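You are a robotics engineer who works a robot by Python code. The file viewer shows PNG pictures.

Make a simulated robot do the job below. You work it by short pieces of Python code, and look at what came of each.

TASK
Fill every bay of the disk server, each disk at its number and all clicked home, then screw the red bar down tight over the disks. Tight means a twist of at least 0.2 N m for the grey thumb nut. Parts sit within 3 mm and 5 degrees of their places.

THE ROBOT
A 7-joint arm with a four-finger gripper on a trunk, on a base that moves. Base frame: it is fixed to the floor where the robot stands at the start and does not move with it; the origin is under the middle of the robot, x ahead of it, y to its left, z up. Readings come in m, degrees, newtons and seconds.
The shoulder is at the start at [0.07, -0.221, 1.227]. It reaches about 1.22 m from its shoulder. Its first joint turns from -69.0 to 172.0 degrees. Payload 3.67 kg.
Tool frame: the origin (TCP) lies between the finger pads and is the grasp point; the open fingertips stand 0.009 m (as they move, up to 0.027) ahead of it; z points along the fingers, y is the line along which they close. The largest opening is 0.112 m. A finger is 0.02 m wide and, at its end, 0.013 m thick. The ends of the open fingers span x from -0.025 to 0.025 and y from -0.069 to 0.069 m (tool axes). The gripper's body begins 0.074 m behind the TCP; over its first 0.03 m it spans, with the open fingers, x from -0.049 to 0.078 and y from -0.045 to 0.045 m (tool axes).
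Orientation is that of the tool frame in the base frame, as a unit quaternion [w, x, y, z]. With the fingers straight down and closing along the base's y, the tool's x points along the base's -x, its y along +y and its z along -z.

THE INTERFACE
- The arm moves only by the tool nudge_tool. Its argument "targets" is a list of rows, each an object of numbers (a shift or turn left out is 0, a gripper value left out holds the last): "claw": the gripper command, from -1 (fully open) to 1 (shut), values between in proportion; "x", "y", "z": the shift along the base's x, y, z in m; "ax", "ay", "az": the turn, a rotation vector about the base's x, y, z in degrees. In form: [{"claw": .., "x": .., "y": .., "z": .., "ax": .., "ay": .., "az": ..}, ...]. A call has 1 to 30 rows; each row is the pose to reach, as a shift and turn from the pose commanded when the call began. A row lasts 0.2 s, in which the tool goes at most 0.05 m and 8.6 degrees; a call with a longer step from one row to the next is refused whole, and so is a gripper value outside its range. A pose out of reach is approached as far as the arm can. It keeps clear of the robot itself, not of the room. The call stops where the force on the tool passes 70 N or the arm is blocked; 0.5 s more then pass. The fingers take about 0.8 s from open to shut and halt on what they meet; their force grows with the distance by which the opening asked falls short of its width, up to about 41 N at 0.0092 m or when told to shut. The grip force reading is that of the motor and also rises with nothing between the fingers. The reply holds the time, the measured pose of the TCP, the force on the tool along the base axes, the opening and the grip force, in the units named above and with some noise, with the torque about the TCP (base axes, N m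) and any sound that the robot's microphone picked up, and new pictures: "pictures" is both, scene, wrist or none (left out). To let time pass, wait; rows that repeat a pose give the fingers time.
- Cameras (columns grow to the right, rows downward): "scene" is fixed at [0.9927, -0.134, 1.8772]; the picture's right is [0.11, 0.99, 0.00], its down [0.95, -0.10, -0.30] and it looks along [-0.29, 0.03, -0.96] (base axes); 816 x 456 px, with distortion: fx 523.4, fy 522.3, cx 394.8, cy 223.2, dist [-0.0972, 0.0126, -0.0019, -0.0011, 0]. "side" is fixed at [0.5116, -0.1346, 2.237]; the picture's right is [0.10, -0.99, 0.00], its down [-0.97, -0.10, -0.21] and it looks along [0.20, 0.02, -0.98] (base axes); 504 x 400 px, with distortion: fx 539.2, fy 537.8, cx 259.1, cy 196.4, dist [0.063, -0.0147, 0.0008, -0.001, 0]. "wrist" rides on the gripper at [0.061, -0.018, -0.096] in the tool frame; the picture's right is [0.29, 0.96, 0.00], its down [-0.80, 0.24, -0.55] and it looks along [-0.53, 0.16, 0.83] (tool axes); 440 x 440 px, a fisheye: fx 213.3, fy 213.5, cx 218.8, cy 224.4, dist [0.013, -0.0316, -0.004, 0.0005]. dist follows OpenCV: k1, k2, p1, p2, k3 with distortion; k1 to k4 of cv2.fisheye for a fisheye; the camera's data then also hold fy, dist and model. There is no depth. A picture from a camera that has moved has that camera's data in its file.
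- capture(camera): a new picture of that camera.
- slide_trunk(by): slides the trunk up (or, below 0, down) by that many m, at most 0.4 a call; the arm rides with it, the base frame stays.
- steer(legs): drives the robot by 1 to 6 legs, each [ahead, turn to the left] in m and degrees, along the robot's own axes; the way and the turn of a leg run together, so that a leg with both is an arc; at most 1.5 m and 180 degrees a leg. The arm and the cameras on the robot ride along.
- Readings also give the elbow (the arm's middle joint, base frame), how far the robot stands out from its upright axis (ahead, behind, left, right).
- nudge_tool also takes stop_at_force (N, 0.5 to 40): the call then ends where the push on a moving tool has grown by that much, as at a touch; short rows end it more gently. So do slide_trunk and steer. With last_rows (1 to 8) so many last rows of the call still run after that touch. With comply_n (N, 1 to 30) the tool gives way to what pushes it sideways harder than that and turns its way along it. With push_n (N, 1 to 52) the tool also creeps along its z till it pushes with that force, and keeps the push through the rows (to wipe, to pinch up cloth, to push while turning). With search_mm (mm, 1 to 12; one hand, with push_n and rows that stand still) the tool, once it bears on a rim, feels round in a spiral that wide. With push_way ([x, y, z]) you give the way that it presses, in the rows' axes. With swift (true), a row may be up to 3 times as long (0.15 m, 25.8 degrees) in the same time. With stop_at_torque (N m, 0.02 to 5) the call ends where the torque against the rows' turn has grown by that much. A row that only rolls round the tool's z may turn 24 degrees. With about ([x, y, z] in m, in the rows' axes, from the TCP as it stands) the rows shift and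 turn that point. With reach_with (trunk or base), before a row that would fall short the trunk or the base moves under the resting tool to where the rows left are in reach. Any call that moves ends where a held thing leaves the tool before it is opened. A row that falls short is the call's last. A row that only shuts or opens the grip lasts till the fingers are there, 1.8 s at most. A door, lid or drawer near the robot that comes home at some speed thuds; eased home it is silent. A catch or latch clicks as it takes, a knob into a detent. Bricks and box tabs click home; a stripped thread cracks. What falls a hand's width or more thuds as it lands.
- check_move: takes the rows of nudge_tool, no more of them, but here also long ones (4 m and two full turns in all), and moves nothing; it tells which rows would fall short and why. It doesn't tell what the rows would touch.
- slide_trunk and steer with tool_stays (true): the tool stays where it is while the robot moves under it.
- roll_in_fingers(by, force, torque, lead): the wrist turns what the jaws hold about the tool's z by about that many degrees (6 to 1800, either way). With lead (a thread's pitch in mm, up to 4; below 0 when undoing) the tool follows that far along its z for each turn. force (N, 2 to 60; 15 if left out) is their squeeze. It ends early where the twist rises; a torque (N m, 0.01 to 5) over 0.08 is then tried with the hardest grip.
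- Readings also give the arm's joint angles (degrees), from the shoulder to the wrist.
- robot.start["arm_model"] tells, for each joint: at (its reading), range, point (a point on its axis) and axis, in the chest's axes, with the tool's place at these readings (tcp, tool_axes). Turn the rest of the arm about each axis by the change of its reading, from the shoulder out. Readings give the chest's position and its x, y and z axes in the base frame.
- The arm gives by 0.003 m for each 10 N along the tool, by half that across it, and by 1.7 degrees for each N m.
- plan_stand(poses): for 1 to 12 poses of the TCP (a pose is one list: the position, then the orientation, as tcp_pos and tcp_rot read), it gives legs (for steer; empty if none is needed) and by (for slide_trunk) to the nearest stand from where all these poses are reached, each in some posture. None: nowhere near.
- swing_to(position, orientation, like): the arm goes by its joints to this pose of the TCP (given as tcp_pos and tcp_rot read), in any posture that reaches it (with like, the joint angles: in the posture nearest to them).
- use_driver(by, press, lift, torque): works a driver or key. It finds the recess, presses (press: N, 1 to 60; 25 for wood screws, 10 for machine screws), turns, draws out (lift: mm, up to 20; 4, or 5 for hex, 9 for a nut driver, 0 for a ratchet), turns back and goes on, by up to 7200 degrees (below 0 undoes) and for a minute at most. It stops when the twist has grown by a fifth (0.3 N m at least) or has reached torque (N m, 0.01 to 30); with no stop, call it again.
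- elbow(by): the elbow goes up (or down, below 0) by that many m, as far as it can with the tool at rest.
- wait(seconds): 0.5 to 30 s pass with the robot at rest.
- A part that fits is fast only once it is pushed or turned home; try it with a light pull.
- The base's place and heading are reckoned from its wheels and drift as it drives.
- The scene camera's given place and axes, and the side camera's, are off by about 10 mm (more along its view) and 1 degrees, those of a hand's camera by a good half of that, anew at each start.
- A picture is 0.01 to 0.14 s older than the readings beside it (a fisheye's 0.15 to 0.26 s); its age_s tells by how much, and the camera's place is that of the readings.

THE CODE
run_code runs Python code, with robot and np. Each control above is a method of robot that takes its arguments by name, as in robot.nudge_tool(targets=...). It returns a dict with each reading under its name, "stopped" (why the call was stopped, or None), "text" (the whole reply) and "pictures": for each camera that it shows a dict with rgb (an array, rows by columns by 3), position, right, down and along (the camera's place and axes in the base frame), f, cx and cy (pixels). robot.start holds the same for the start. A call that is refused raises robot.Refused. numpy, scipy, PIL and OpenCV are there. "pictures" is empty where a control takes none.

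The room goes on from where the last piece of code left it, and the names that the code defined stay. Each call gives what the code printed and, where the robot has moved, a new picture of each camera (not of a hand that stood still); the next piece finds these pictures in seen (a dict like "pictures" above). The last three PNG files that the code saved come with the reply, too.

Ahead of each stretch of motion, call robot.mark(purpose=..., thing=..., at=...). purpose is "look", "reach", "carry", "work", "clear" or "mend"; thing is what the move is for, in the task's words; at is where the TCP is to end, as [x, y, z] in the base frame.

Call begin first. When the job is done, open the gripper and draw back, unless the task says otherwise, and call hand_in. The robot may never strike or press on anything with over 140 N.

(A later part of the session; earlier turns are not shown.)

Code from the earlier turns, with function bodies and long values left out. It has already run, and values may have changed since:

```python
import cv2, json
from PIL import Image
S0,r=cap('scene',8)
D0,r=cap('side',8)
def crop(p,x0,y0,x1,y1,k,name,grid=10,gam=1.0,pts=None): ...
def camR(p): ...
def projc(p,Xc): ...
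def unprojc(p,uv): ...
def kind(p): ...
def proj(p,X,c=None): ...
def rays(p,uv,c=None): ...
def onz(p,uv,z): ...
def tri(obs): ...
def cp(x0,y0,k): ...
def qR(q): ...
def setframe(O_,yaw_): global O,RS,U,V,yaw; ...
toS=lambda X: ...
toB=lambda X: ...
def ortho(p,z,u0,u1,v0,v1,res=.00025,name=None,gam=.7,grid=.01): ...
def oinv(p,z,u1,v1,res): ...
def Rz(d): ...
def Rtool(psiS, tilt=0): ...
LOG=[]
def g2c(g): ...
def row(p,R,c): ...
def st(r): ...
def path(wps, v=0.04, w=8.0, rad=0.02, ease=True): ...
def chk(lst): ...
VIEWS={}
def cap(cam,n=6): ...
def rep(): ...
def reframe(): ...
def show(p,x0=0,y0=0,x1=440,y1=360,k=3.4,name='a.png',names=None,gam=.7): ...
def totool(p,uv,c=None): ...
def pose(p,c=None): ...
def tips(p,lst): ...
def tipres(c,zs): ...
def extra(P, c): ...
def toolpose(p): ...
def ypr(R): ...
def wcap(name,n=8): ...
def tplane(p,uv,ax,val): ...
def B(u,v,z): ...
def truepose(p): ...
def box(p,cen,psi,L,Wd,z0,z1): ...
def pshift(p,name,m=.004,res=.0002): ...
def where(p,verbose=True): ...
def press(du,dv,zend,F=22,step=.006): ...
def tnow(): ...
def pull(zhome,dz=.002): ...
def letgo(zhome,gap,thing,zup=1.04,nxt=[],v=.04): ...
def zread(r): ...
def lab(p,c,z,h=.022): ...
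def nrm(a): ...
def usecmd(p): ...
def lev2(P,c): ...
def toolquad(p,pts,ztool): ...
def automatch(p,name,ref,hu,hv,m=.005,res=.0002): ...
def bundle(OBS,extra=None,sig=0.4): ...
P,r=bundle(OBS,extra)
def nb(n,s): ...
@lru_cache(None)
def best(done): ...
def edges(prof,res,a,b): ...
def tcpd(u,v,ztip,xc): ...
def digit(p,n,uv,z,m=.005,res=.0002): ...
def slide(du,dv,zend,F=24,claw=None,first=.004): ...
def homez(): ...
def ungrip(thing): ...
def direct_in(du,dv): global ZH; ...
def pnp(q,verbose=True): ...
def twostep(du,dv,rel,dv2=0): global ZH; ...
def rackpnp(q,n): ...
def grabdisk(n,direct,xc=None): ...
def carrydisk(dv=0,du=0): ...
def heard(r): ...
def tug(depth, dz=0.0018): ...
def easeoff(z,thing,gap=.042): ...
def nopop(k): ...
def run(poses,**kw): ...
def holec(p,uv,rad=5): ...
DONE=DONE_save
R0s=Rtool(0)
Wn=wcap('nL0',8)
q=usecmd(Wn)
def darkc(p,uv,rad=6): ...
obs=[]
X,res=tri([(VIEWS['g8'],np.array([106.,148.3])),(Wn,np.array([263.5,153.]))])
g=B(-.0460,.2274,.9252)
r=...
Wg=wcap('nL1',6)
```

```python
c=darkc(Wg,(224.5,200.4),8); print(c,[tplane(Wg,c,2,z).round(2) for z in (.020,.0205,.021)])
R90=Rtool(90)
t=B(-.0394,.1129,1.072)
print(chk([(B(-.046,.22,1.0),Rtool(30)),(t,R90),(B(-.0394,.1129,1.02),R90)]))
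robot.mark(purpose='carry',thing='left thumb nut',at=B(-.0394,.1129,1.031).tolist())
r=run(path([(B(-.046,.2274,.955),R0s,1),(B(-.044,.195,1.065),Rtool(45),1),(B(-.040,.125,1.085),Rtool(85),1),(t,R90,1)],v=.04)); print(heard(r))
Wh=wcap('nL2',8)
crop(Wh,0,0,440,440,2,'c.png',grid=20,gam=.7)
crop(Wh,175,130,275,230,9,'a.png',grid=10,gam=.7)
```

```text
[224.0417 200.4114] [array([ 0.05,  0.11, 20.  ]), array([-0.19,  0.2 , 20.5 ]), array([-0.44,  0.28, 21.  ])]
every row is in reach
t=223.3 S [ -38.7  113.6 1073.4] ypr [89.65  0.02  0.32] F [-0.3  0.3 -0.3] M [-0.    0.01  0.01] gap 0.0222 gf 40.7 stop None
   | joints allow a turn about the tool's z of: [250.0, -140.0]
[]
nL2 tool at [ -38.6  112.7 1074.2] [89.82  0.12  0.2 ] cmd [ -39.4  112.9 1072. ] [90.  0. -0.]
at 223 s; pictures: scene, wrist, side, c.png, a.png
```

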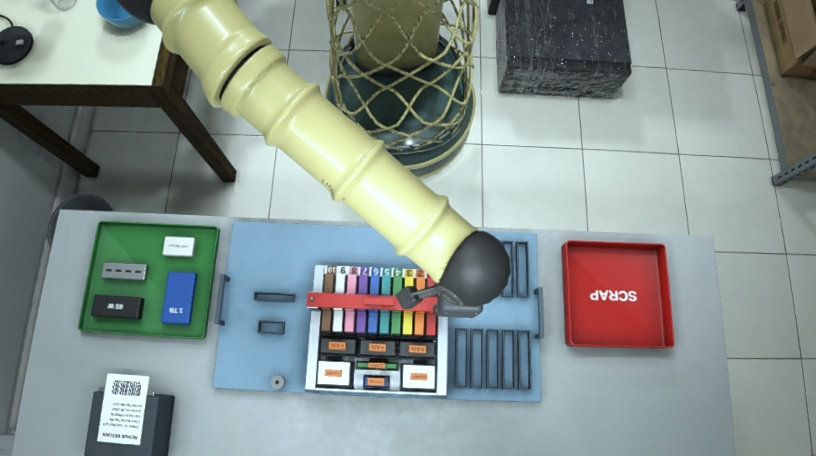

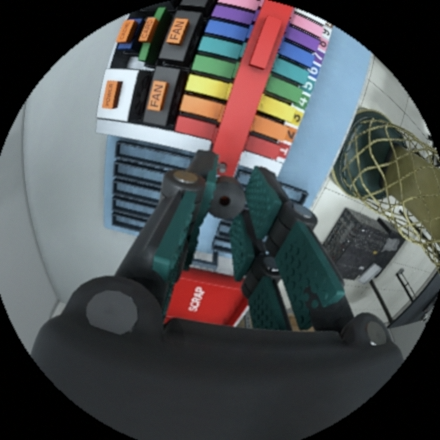

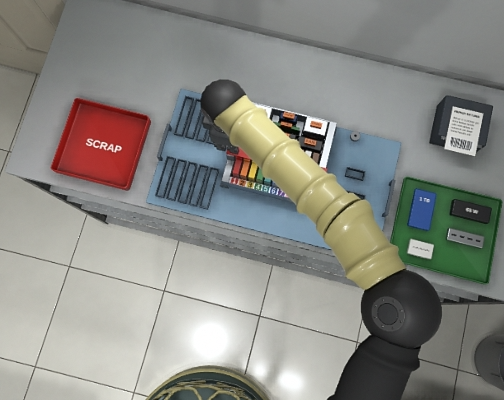

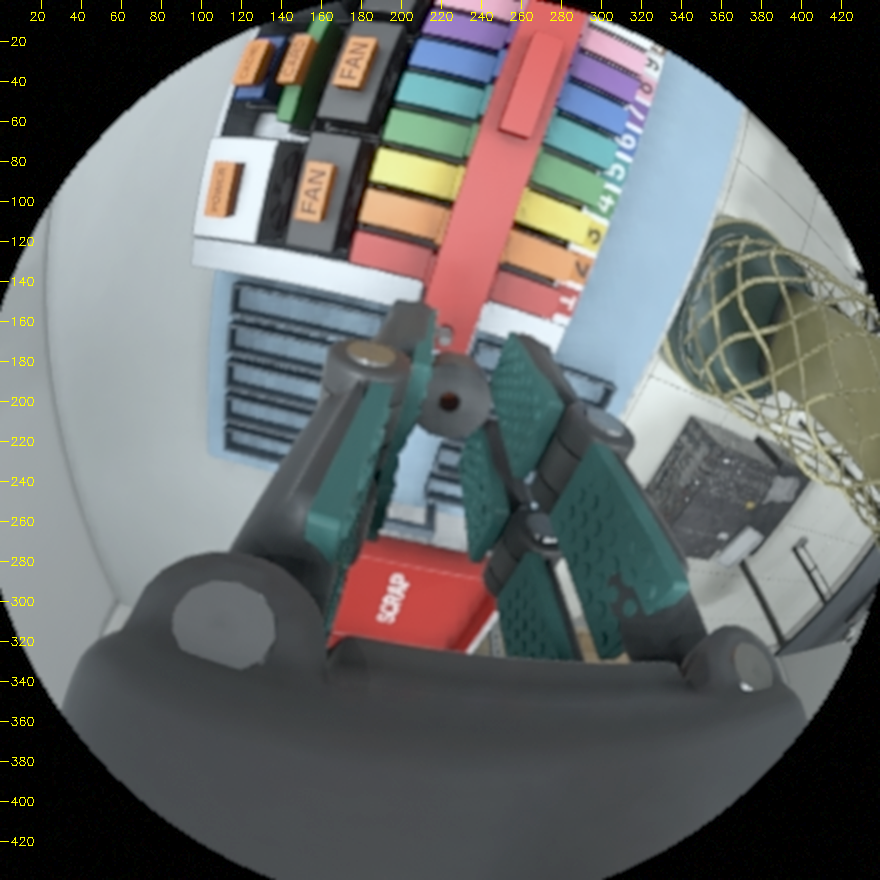

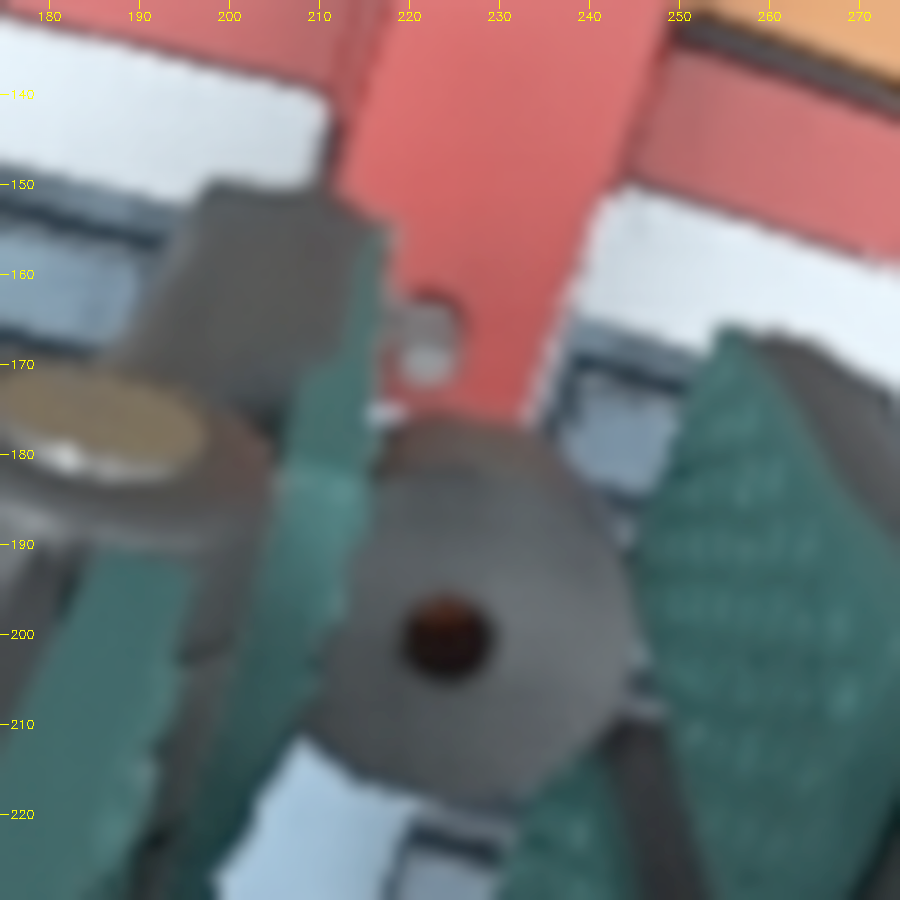

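```python
crop(Wh,210,155,235,180,32,'a.png',grid=5,gam=1.)
q=usecmd(Wh); DONE_save=DONE; DONE=[]
q2,dt,dr=pnp(q); DONE=DONE_save
st_uv=np.array([222.,170.])
for z in (.070,.071,.072,.073): print(z,tplane(Wh,st_uv,2,z).round(2))
for nm,qq in (('cmd',q),('read',Wh),('pnp',q2)):
    print(nm,(toS(onz(qq,st_uv[None],1.0016)[0])*1000).round(1), (toS(onz(qq,np.array([[221.8,165.5]]),.991)[0])*1000).round(1))
Sc,_=cap('scene',8)
ortho(q2,.991,-.075,-.005,-.04,.135,.0002,'b.png',gam=.8)
ortho(Sc,.991,-.075,-.005,-.04,.135,.0002,'c.png',gam=.8);
```

```text
too few labels []
0.07 [ 1.7  -1.03 70.  ]
0.071 [ 1.37 -0.92 71.  ]
0.072 [ 1.04 -0.81 72.  ]
0.073 [ 0.72 -0.69 73.  ]
cmd [ -38.4  111.3 1001.6] [-38.3 110.9 991. ]
read [ -38.   112.1 1001.6] [-37.8 111.7 991. ]
pnp [ -38.4  111.3 1001.6] [-38.3 110.9 991. ]
at 223 s; pictures: a.png, b.png, c.png
```

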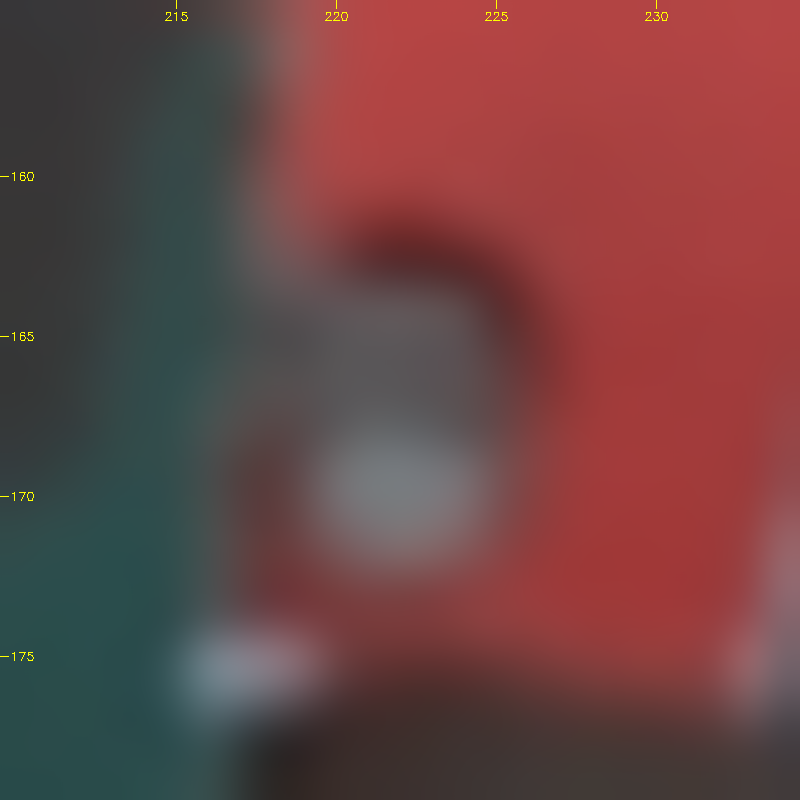

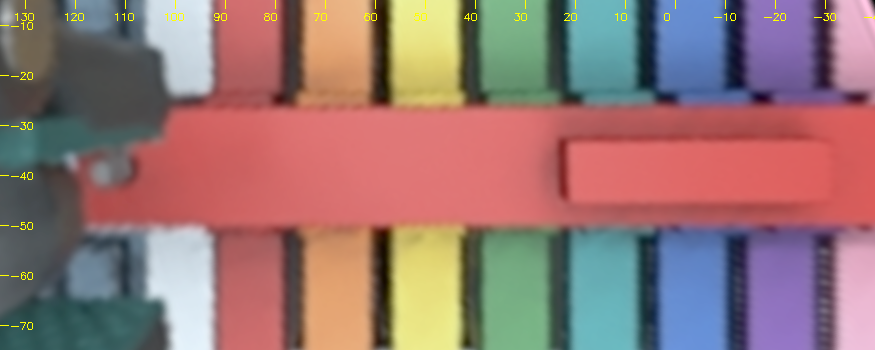

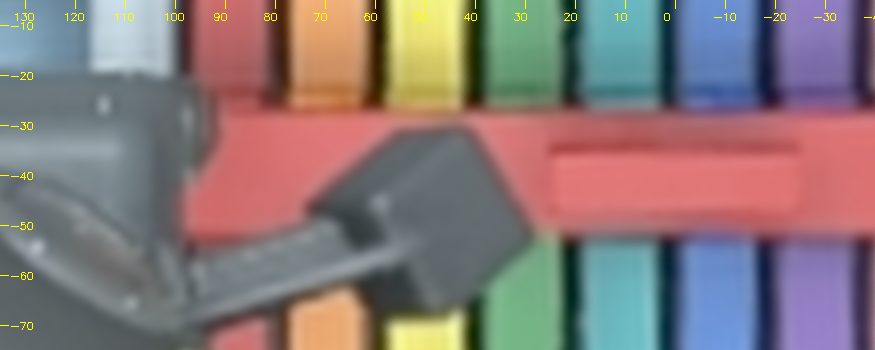

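```python
crop(Wh,235,5,300,80,12,'a.png',grid=5,gam=1.)
for z in (1.000,1.0016,1.003):
    print(z,[(toS(onz(q,np.array([uv],float),z)[0])*1000).round(1)[:2] for uv in [(249,65),(264,68.5),(267,15),(280.5,19),(222,170)]])
print(R90.T@RS[:,0],R90.T@RS[:,1])
```

```text
1.0 [array([-32.6,  24.9]), array([-43.8,  23.5]), array([-32.1, -26.1]), array([-42.6, -27.2]), array([-38.6, 111.9])]
1.0016 [array([-32.5,  25.2]), array([-43.6,  23.9]), array([-31.9, -25.3]), array([-42.4, -26.4]), array([-38.4, 111.3])]
1.003 [array([-32.4,  25.5]), array([-43.4,  24.2]), array([-31.8, -24.6]), array([-42.2, -25.6]), array([-38.3, 110.9])]
[-0. -1.  0.] [-1.  0.  0.]
at 223 s; pictures: a.png
```

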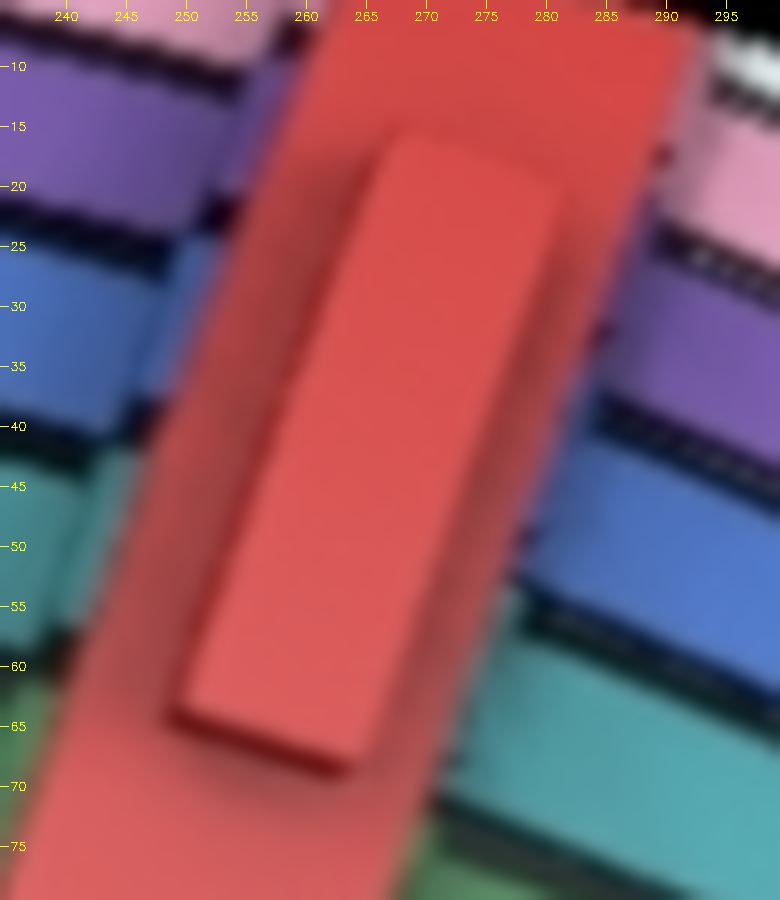

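```python
SL=np.array([-.0383,.11155])
r=run([(B(*SL,1.060),R90,1),(B(*SL,1.045),R90,1),(B(*SL,1.038),R90,1)])
r=run([(B(*SL,z),R90,1) for z in np.arange(1.036,1.0219,-.002)],stop_at_force=4); print(r['text'])
Wh=wcap('nL3',8)
crop(Wh,0,0,440,440,2,'c.png',grid=20,gam=.7)
crop(Wh,175,130,275,230,9,'a.png',grid=10,gam=.6)
```

```text
t=224.3 S [ -37.7  113.  1037.1] ypr [90.3   0.26  0.22] F [-0.4  0.5 -1.2] M [-0.01  0.01  0.01] gap 0.0222 gf 41.0 stop None
   | joints allow a turn about the tool's z of: [250.0, -140.0]
t=225.5 S [ -38.1  110.6 1035.8] ypr [90.3   0.1   0.24] F [0.4 0.8 1. ] M [ 0.04  0.03 -0.01] gap 0.0222 gf 40.5 stop stopped in row 4: the force on the tool changed by as much as was asked; the commanded pose now lies on the row's line, as far along as the tool got
   | joints allow a turn about the tool's z of: [250.0, -140.0]
   | stopped in row 4: the force on the tool changed by as much as was asked; the commanded pose now lies on the row's line, as far along as the tool got
clock: 225.5
tcp_pos: [0.8845, -0.0369, 1.0358]
tcp_rot: [0.001, -0.655, 0.755, 0.002]
force: [0.5, 0.7, 1.0]
moment: [0.04, 0.02, -0.01]
finger_gap: 0.0222
gripper_force: 40.5
joint angles: [112.2, 17.4, 55.2, 75.6, -60.9, -70.3, -35.2]
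elbow: [0.5476, -0.3495, 1.4008]
joints allow a turn about the tool's z of: [250.0, -140.0]
trunk travel left (down, up): [-0.678, 0.162]
robot x, y, heading: [0.0004, -0.003, 0.0]
stands out: [0.948, 0.28, 0.3, 0.447]
chest position: [-0.0002, -0.001, 1.2295]
chest axes: [[1.0, 0.0, -0.0001], [0.0, 1.0, 0.0003], [0.0001, -0.0003, 1.0]]
stopped in row 4: the force on the tool changed by as much as was asked; the commanded pose now lies on the row's line, as far along as the tool got
nL3 tool at [ -38.7  111.6 1036. ] [90.24 -0.03  0.24] cmd [ -38.3  111.6 1035.5] [90.  0. -0.]
at 225 s; pictures: scene, wrist, side, c.png, a.png
```

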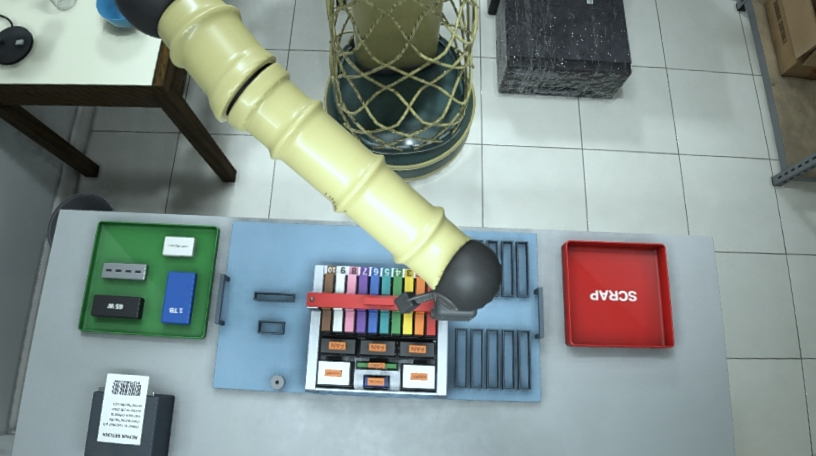

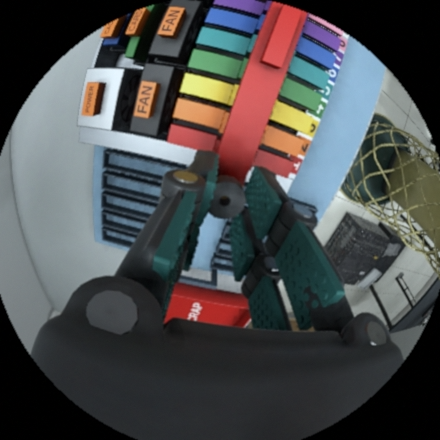

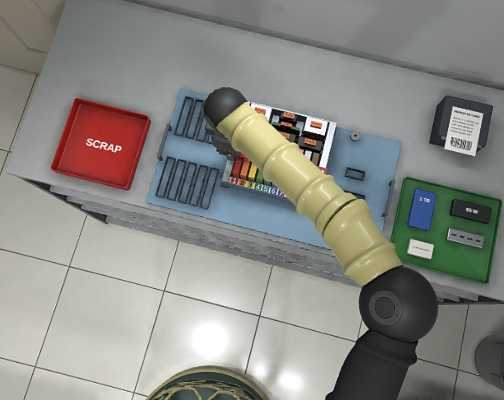

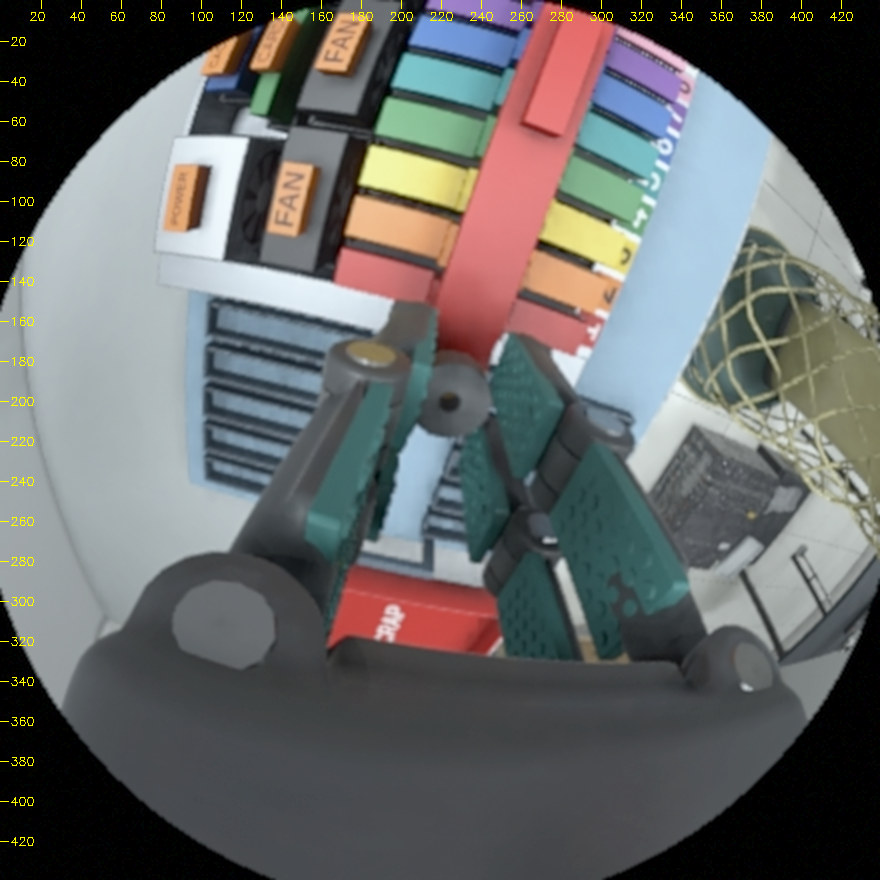

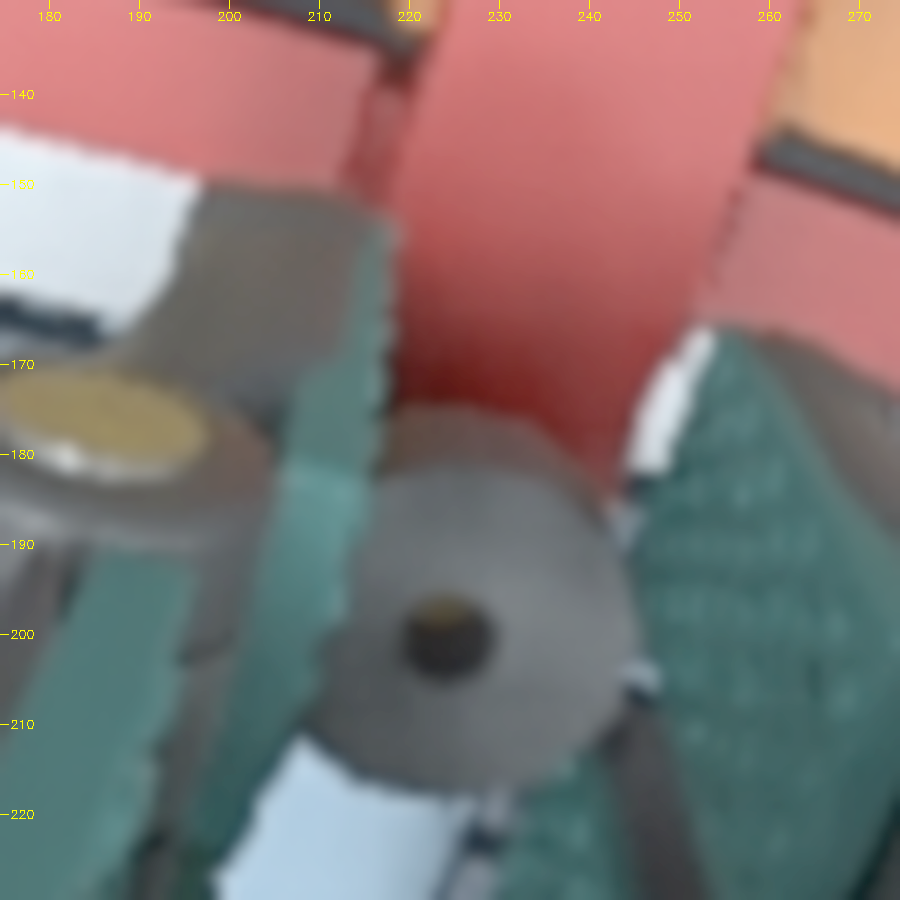

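```python
W2=VIEWS['nL2']
def toolortho(p,z,x0,x1,y0,y1,res,name,gam=.8):
    xs=np.arange(x1,x0,-res); ys=np.arange(y0,y1,res)
    YY,XX=np.meshgrid(ys,xs); X=p['tcp']+np.c_[XX.ravel(),YY.ravel(),np.full(XX.size,z)]@p['Rt'].T
    p2=dict(p); p2.pop('dc',None)
    q=proj(p2,X).astype(np.float32)
    im=cv2.remap(p['rgb'],q[:,0].reshape(XX.shape),q[:,1].reshape(XX.shape),cv2.INTER_LANCZOS4)
    raw=im.copy()
    im=np.ascontiguousarray((255*(im/255.)**gam).astype(np.uint8))
    for y in np.arange(np.ceil(y0/.01),y1/.01)*.01:
        X_=int(round((y-y0)/res)); cv2.line(im,(X_,0),(X_,8),(255,255,0),1); cv2.putText(im,'%d'%round(y*1000),(X_-12,20),0,.35,(255,255,0),1)
    for x in np.arange(np.ceil(x0/.01),x1/.01)*.01:
        Y_=int(round((x1-x)/res)); cv2.line(im,(0,Y_),(8,Y_),(255,255,0),1); cv2.putText(im,'%d'%round(x*1000),(10,Y_+4),0,.35,(255,255,0),1)
    if name: Image.fromarray(im).save(name)
    return raw,xs,ys,im
def baredges(p,z,xr=(.03,.08)):
    raw,xs,ys,_=toolortho(p,z,xr[0],xr[1],-.025,.025,.0001,None)
    out=[]
    f=raw.astype(float); 
    for i0 in range(0,len(xs)-50,50):
        pr=f[i0:i0+50].mean(0); g=np.linalg.norm(np.gradient(cv2.GaussianBlur(pr,(1,9),2),axis=0),axis=1)
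        L=(ys>-.016)&(ys<-.008); Rr=(ys>.008)&(ys<.016)
        a=ys[L][g[L].argmax()]; b=ys[Rr][g[Rr].argmax()]; out.append((xs[i0+25]*1000,a*1000,b*1000,(a+b)*500,(b-a)*1000))
    return np.array(out)
print(baredges(W2,.0816).round(1)); print(baredges(Wh,.0445).round(1))
a=toolortho(W2,.0711,-.02,.15,-.04,.04,.0002,None)[3]; b=toolortho(Wh,.034,-.02,.15,-.04,.04,.0002,None)[3]
Image.fromarray(np.hstack([a,b])).save('a.png')
```

```text
[[ 77.5 -12.9  10.8  -1.1  23.7]
 [ 72.5 -13.1  10.7  -1.2  23.8]
 [ 67.5 -13.6  10.8  -1.4  24.4]
 [ 62.5 -13.5  10.9  -1.3  24.4]
 [ 57.5 -12.5  10.7  -0.9  23.2]
 [ 52.5 -13.   10.9  -1.1  23.9]
 [ 47.5 -12.4  10.5  -1.   22.9]
 [ 42.5 -12.2  10.3  -1.   22.5]
 [ 37.5 -12.6  10.7  -1.   23.3]]
[[ 77.5  -9.9  14.    2.   23.9]
 [ 72.5 -10.1  13.9   1.9  24. ]
 [ 67.5  -9.9  13.9   2.   23.8]
 [ 62.5 -10.9  13.8   1.4  24.7]
 [ 57.5 -10.9  14.7   1.9  25.6]
 [ 52.5 -10.3  13.7   1.7  24. ]
 [ 47.5 -10.   13.1   1.5  23.1]
 [ 42.5  -9.9  14.9   2.5  24.8]
 [ 37.5 -11.2  13.    0.9  24.2]]
at 225 s; pictures: a.png
```

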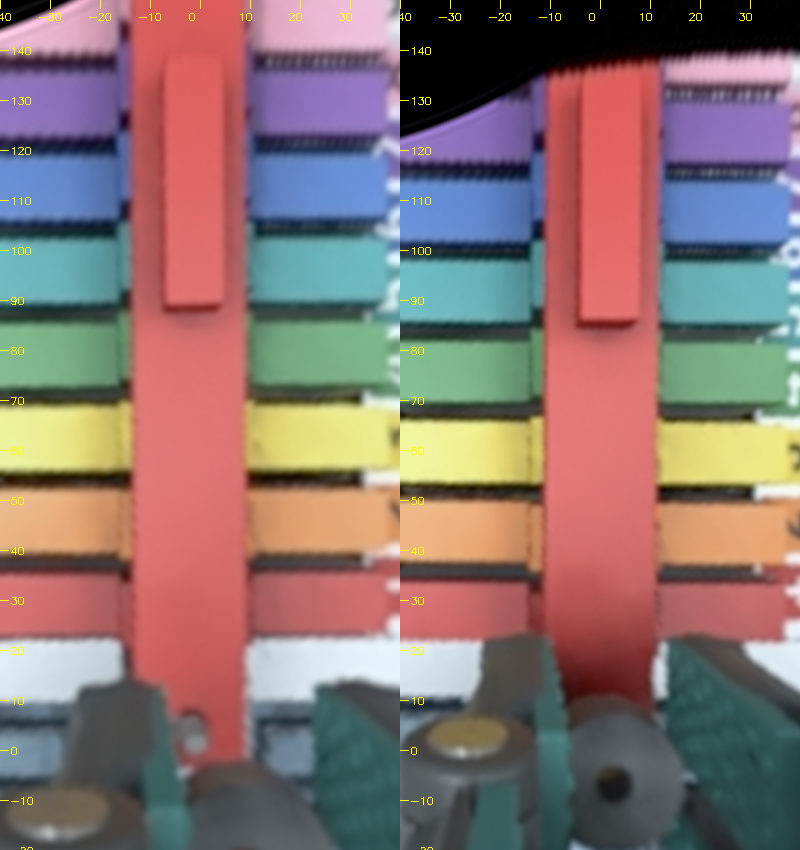

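```python
SL=SL+np.array([-.0009,.0013])
r=run([(B(*SL,1.0355),R90,1),(B(*SL,1.0335),R90,1),(B(*SL,1.0325),R90,1),(B(*SL,1.0325),R90,1)]); print(heard(r))
Wh=wcap('nL4',8)
print(baredges(Wh,.0435).round(1))
a=toolortho(VIEWS['nL3'],.034,-.02,.15,-.04,.04,.0002,None)[3]; b=toolortho(Wh,.033,-.02,.15,-.04,.04,.0002,None)[3]
Image.fromarray(np.hstack([a,b])).save('a.png')
print(darkc(Wh,(224.5,200.4),8))
```

```text
t=226.3 S [ -39.   111.9 1033.2] ypr [90.3   0.02  0.32] F [ 0.2  0.1 -0.9] M [-0.01 -0.02  0.01] gap 0.0222 gf 40.3 stop None
   | joints allow a turn about the tool's z of: [250.0, -140.0]
[]
nL4 tool at [ -40.4  114.2 1034.5] [90.25  0.02  0.28] cmd [ -39.2  112.8 1032.5] [90.  0. -0.]
[[ 77.5 -10.9  13.2   1.1  24.1]
 [ 72.5 -11.4  13.1   0.8  24.5]
 [ 67.5 -11.9  13.    0.5  24.9]
 [ 62.5 -11.9  13.1   0.6  25. ]
 [ 57.5 -11.9  12.9   0.5  24.8]
 [ 52.5 -11.4  12.9   0.7  24.3]
 [ 47.5 -11.   13.2   1.1  24.2]
 [ 42.5 -11.   14.    1.5  25. ]
 [ 37.5 -11.1  12.3   0.6  23.4]]
[223.3399 201.5141]
at 226 s; pictures: scene, wrist, side, a.png
```

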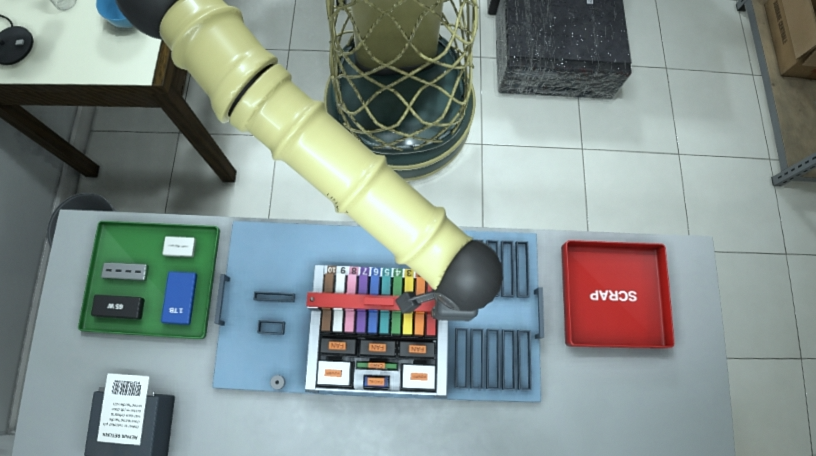

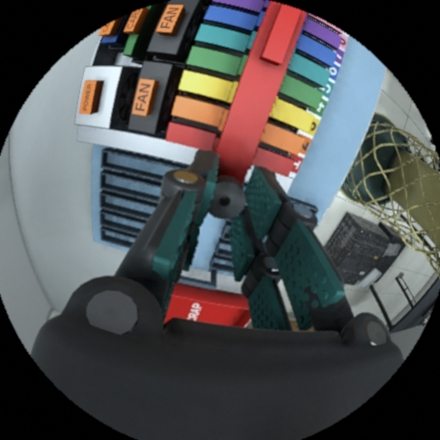

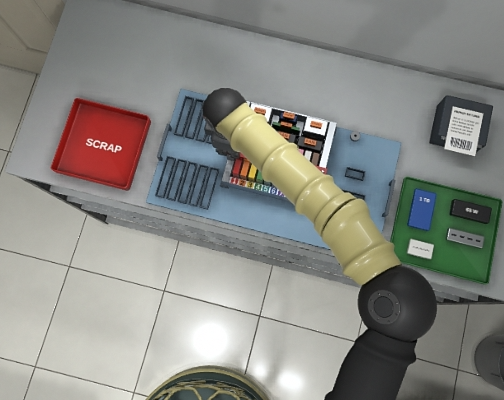

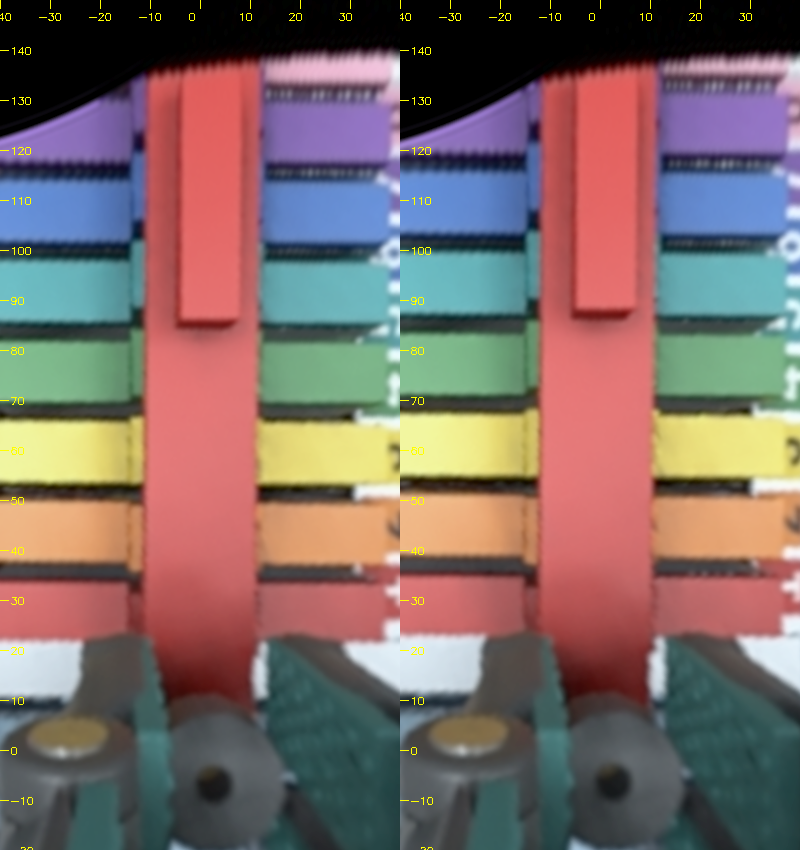

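```python
r=run([(B(*SL,z),R90,1) for z in np.arange(1.031,1.0209,-.0015)],stop_at_force=4); print(r['text'])
```

```text
t=227.4 S [ -39.6  112.4 1030.5] ypr [90.23  0.35  0.3 ] F [-0.5  1.1  0.6] M [ 0.03  0.08 -0.03] gap 0.0222 gf 40.5 stop stopped in row 3: the force on the tool changed by as much as was asked; the commanded pose now lies on the row's line, as far along as the tool got
   | joints allow a turn about the tool's z of: [250.0, -140.0]
   | stopped in row 3: the force on the tool changed by as much as was asked; the commanded pose now lies on the row's line, as far along as the tool got
clock: 227.4
tcp_pos: [0.8832, -0.0349, 1.0305]
tcp_rot: [0.0, -0.655, 0.756, 0.004]
force: [-0.3, 1.2, 0.6]
moment: [0.04, 0.08, -0.03]
finger_gap: 0.0222
gripper_force: 40.5
joint angles: [111.9, 17.1, 55.0, 75.5, -60.7, -70.0, -35.1]
elbow: [0.5463, -0.3471, 1.4001]
joints allow a turn about the tool's z of: [250.0, -140.0]
trunk travel left (down, up): [-0.678, 0.162]
robot x, y, heading: [0.0004, -0.003, 0.0]
stands out: [0.949, 0.28, 0.3, 0.444]
chest position: [-0.0001, -0.0009, 1.2295]
chest axes: [[1.0, 0.0, -0.0001], [0.0, 1.0, 0.0002], [0.0001, -0.0002, 1.0]]
stopped in row 3: the force on the tool changed by as much as was asked; the commanded pose now lies on the row's line, as far along as the tool got
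at 227 s; pictures: scene, wrist, side
```

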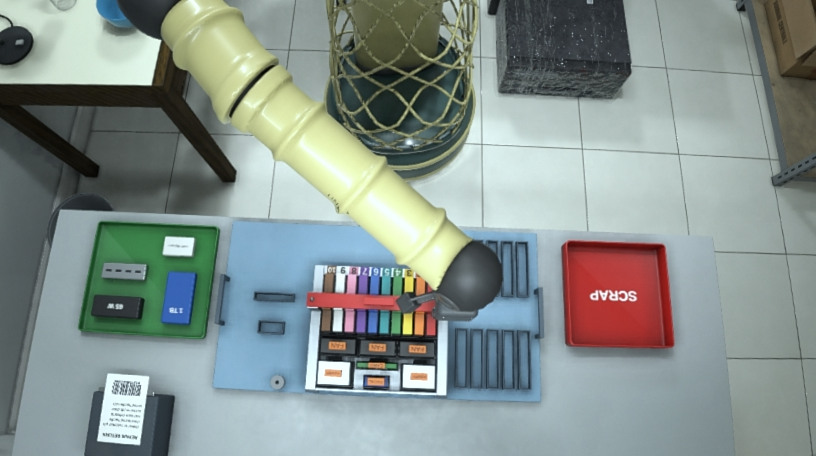

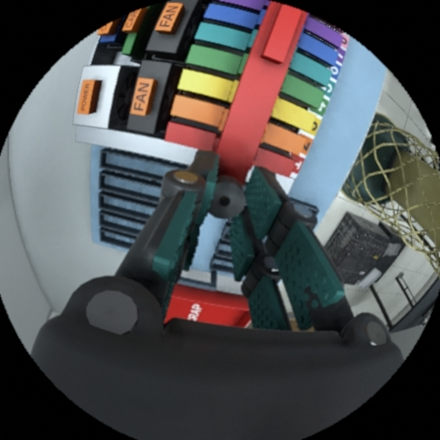

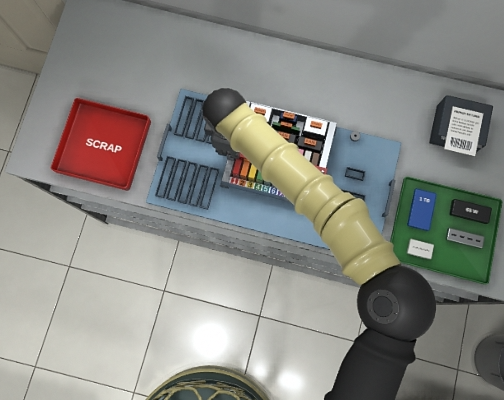

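```python
W5=wcap('nL5',8)
robot.mark(purpose='work',thing='left thumb nut',at=B(*SL,1.025).tolist())
r=robot.roll_in_fingers(by=720,lead=1.0,torque=0.3); LOG.append(r); LAST=r; print(r['text']); st(r)
W6=wcap('nL6',8)
crop(W6,0,0,440,440,2,'c.png',grid=20,gam=.7)
crop(W6,175,130,275,230,9,'a.png',grid=10,gam=.6)
```

```text
nL5 tool at [ -39.6  113.3 1032.4] [90.11  0.13  0.26] cmd [ -39.2  112.8 1030.3] [90.  0. -0.]
clock: 265.4
tcp_pos: [0.8844, -0.0347, 1.0285]
tcp_rot: [-0.005, 0.76, 0.65, 0.002]
force: [0.9, 0.1, -0.4]
mean force: [-0.33, -0.51, -0.06]
moment: [-0.02, 0.04, 0.06]
finger_gap: 0.0336
gripper_force: 0.0
joint angles: [128.4, -13.0, 4.1, 75.6, 6.9, -52.0, 107.3]
elbow: [0.4877, -0.0996, 1.5183]
trunk travel left (down, up): [-0.679, 0.161]
robot x, y, heading: [0.0004, -0.003, 0.0]
stands out: [0.944, 0.28, 0.3, 0.302]
chest position: [0.0012, -0.0013, 1.2313]
chest axes: [[1.0, 0.0, -0.0003], [0.0, 1.0, -0.0001], [0.0003, 0.0001, 1.0]]
fingers rolled: 720.0
strokes: 5
t=265.4 S [ -38.5  112.8 1028.5] ypr [-90.51   0.28   0.55] F [ 0.9  0.2 -0.4] M [-0.03  0.04  0.06] gap 0.0336 gf 0.0 stop None
   | mean force: [-0.33, -0.51, -0.06]
   | fingers rolled: 720.0
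   | strokes: 5
nL6 tool at [ -40.7  114.6 1029.9] [-90.44   0.25   0.69] cmd [ -39.2  112.8 1030.3] [90.  0. -0.]
at 265 s; pictures: scene, wrist, side, c.png, a.png
```

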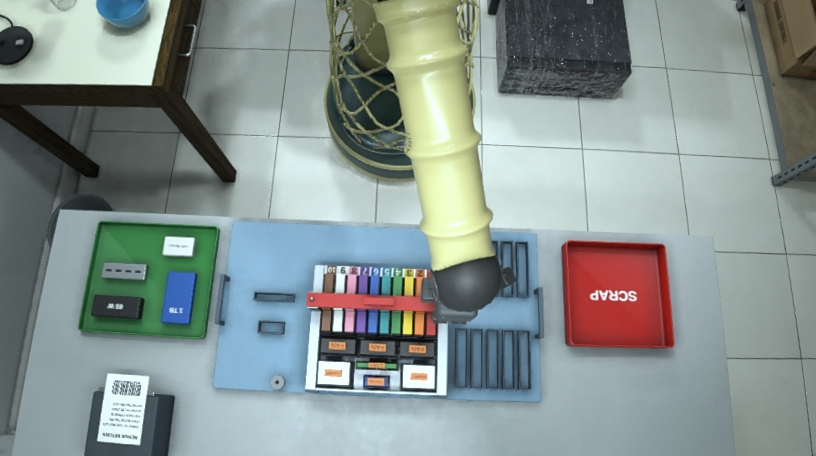

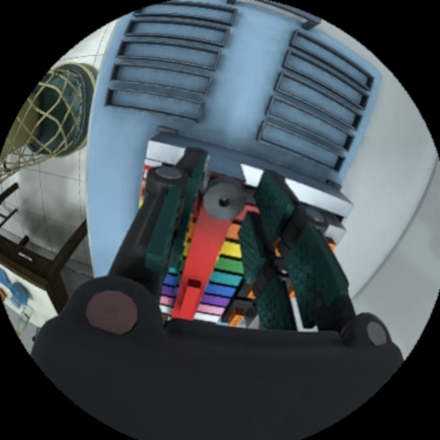

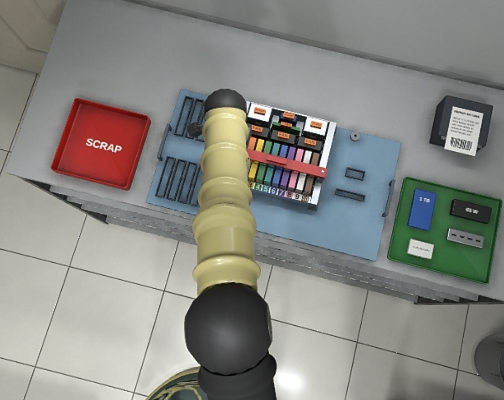

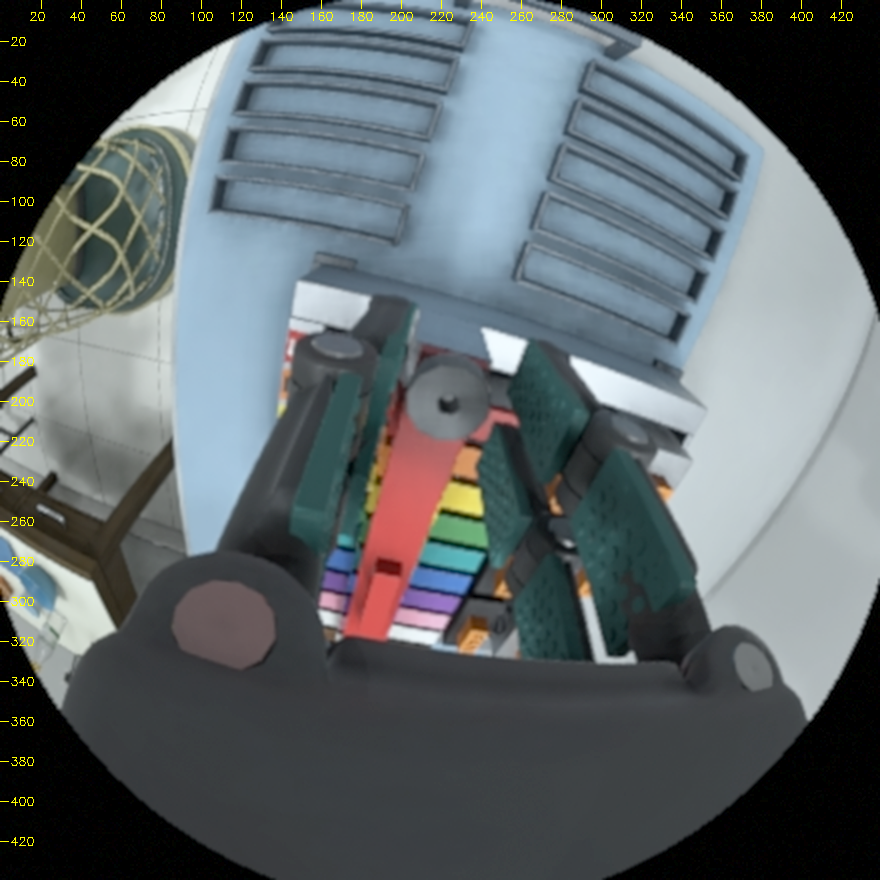

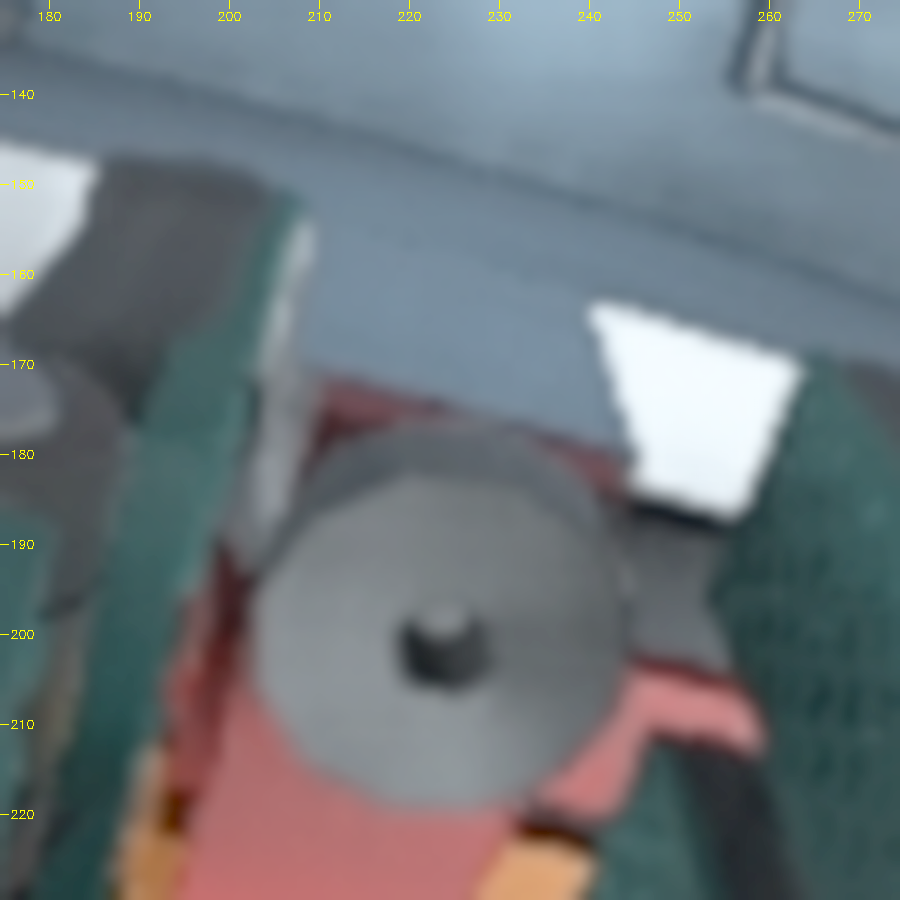

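```python
print([tplane(W6,np.array([223.8,201.6]),2,z).round(2) for z in (.020,.021)])
r=robot.roll_in_fingers(by=1620,lead=1.0,torque=0.3); LOG.append(r); LAST=r; print(r['text']); st(r)
W7=wcap('nL7',8)
crop(W7,0,0,440,440,2,'c.png',grid=20,gam=.7)
crop(W7,175,130,275,230,9,'a.png',grid=10,gam=.6)
```

```text
[array([-0.76,  0.21, 20.  ]), array([-1.25,  0.38, 21.  ])]
clock: 327.1
tcp_pos: [0.8834, -0.0357, 1.025]
tcp_rot: [-0.002, -0.341, 0.94, 0.007]
force: [0.6, 0.2, -0.8]
mean force: [-0.1, 0.09, -0.22]
moment: [0.05, -0.02, 0.02]
finger_gap: 0.033
gripper_force: 0.0
joint angles: [118.8, 10.5, 39.5, 75.4, -44.4, -61.2, -0.8]
elbow: [0.5341, -0.2948, 1.4569]
trunk travel left (down, up): [-0.68, 0.16]
robot x, y, heading: [0.0004, -0.003, 0.0]
stands out: [0.953, 0.28, 0.3, 0.388]
chest position: [-0.0007, -0.0001, 1.2317]
chest axes: [[1.0, 0.0, -0.0003], [0.0, 1.0, 0.0003], [0.0003, -0.0003, 1.0]]
fingers rolled: 744.0
strokes: 7
stopped: the twist at the wrist rose to the torque asked for
t=327.1 S [ -39.3  111.6 1025. ] ypr [48.29  0.58  0.6 ] F [ 0.6  0.3 -0.8] M [ 0.05 -0.01  0.02] gap 0.033 gf 0.0 stop the twist at the wrist rose to the torque asked for
   | mean force: [-0.1, 0.09, -0.22]
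   | fingers rolled: 744.0
   | strokes: 7
   | stopped: the twist at the wrist rose to the torque asked for
nL7 tool at [ -39.9  113.6 1026.3] [48.42  0.71  0.67] cmd [ -39.2  112.8 1030.3] [90.  0. -0.]
at 327 s; pictures: scene, wrist, side, c.png, a.png
```

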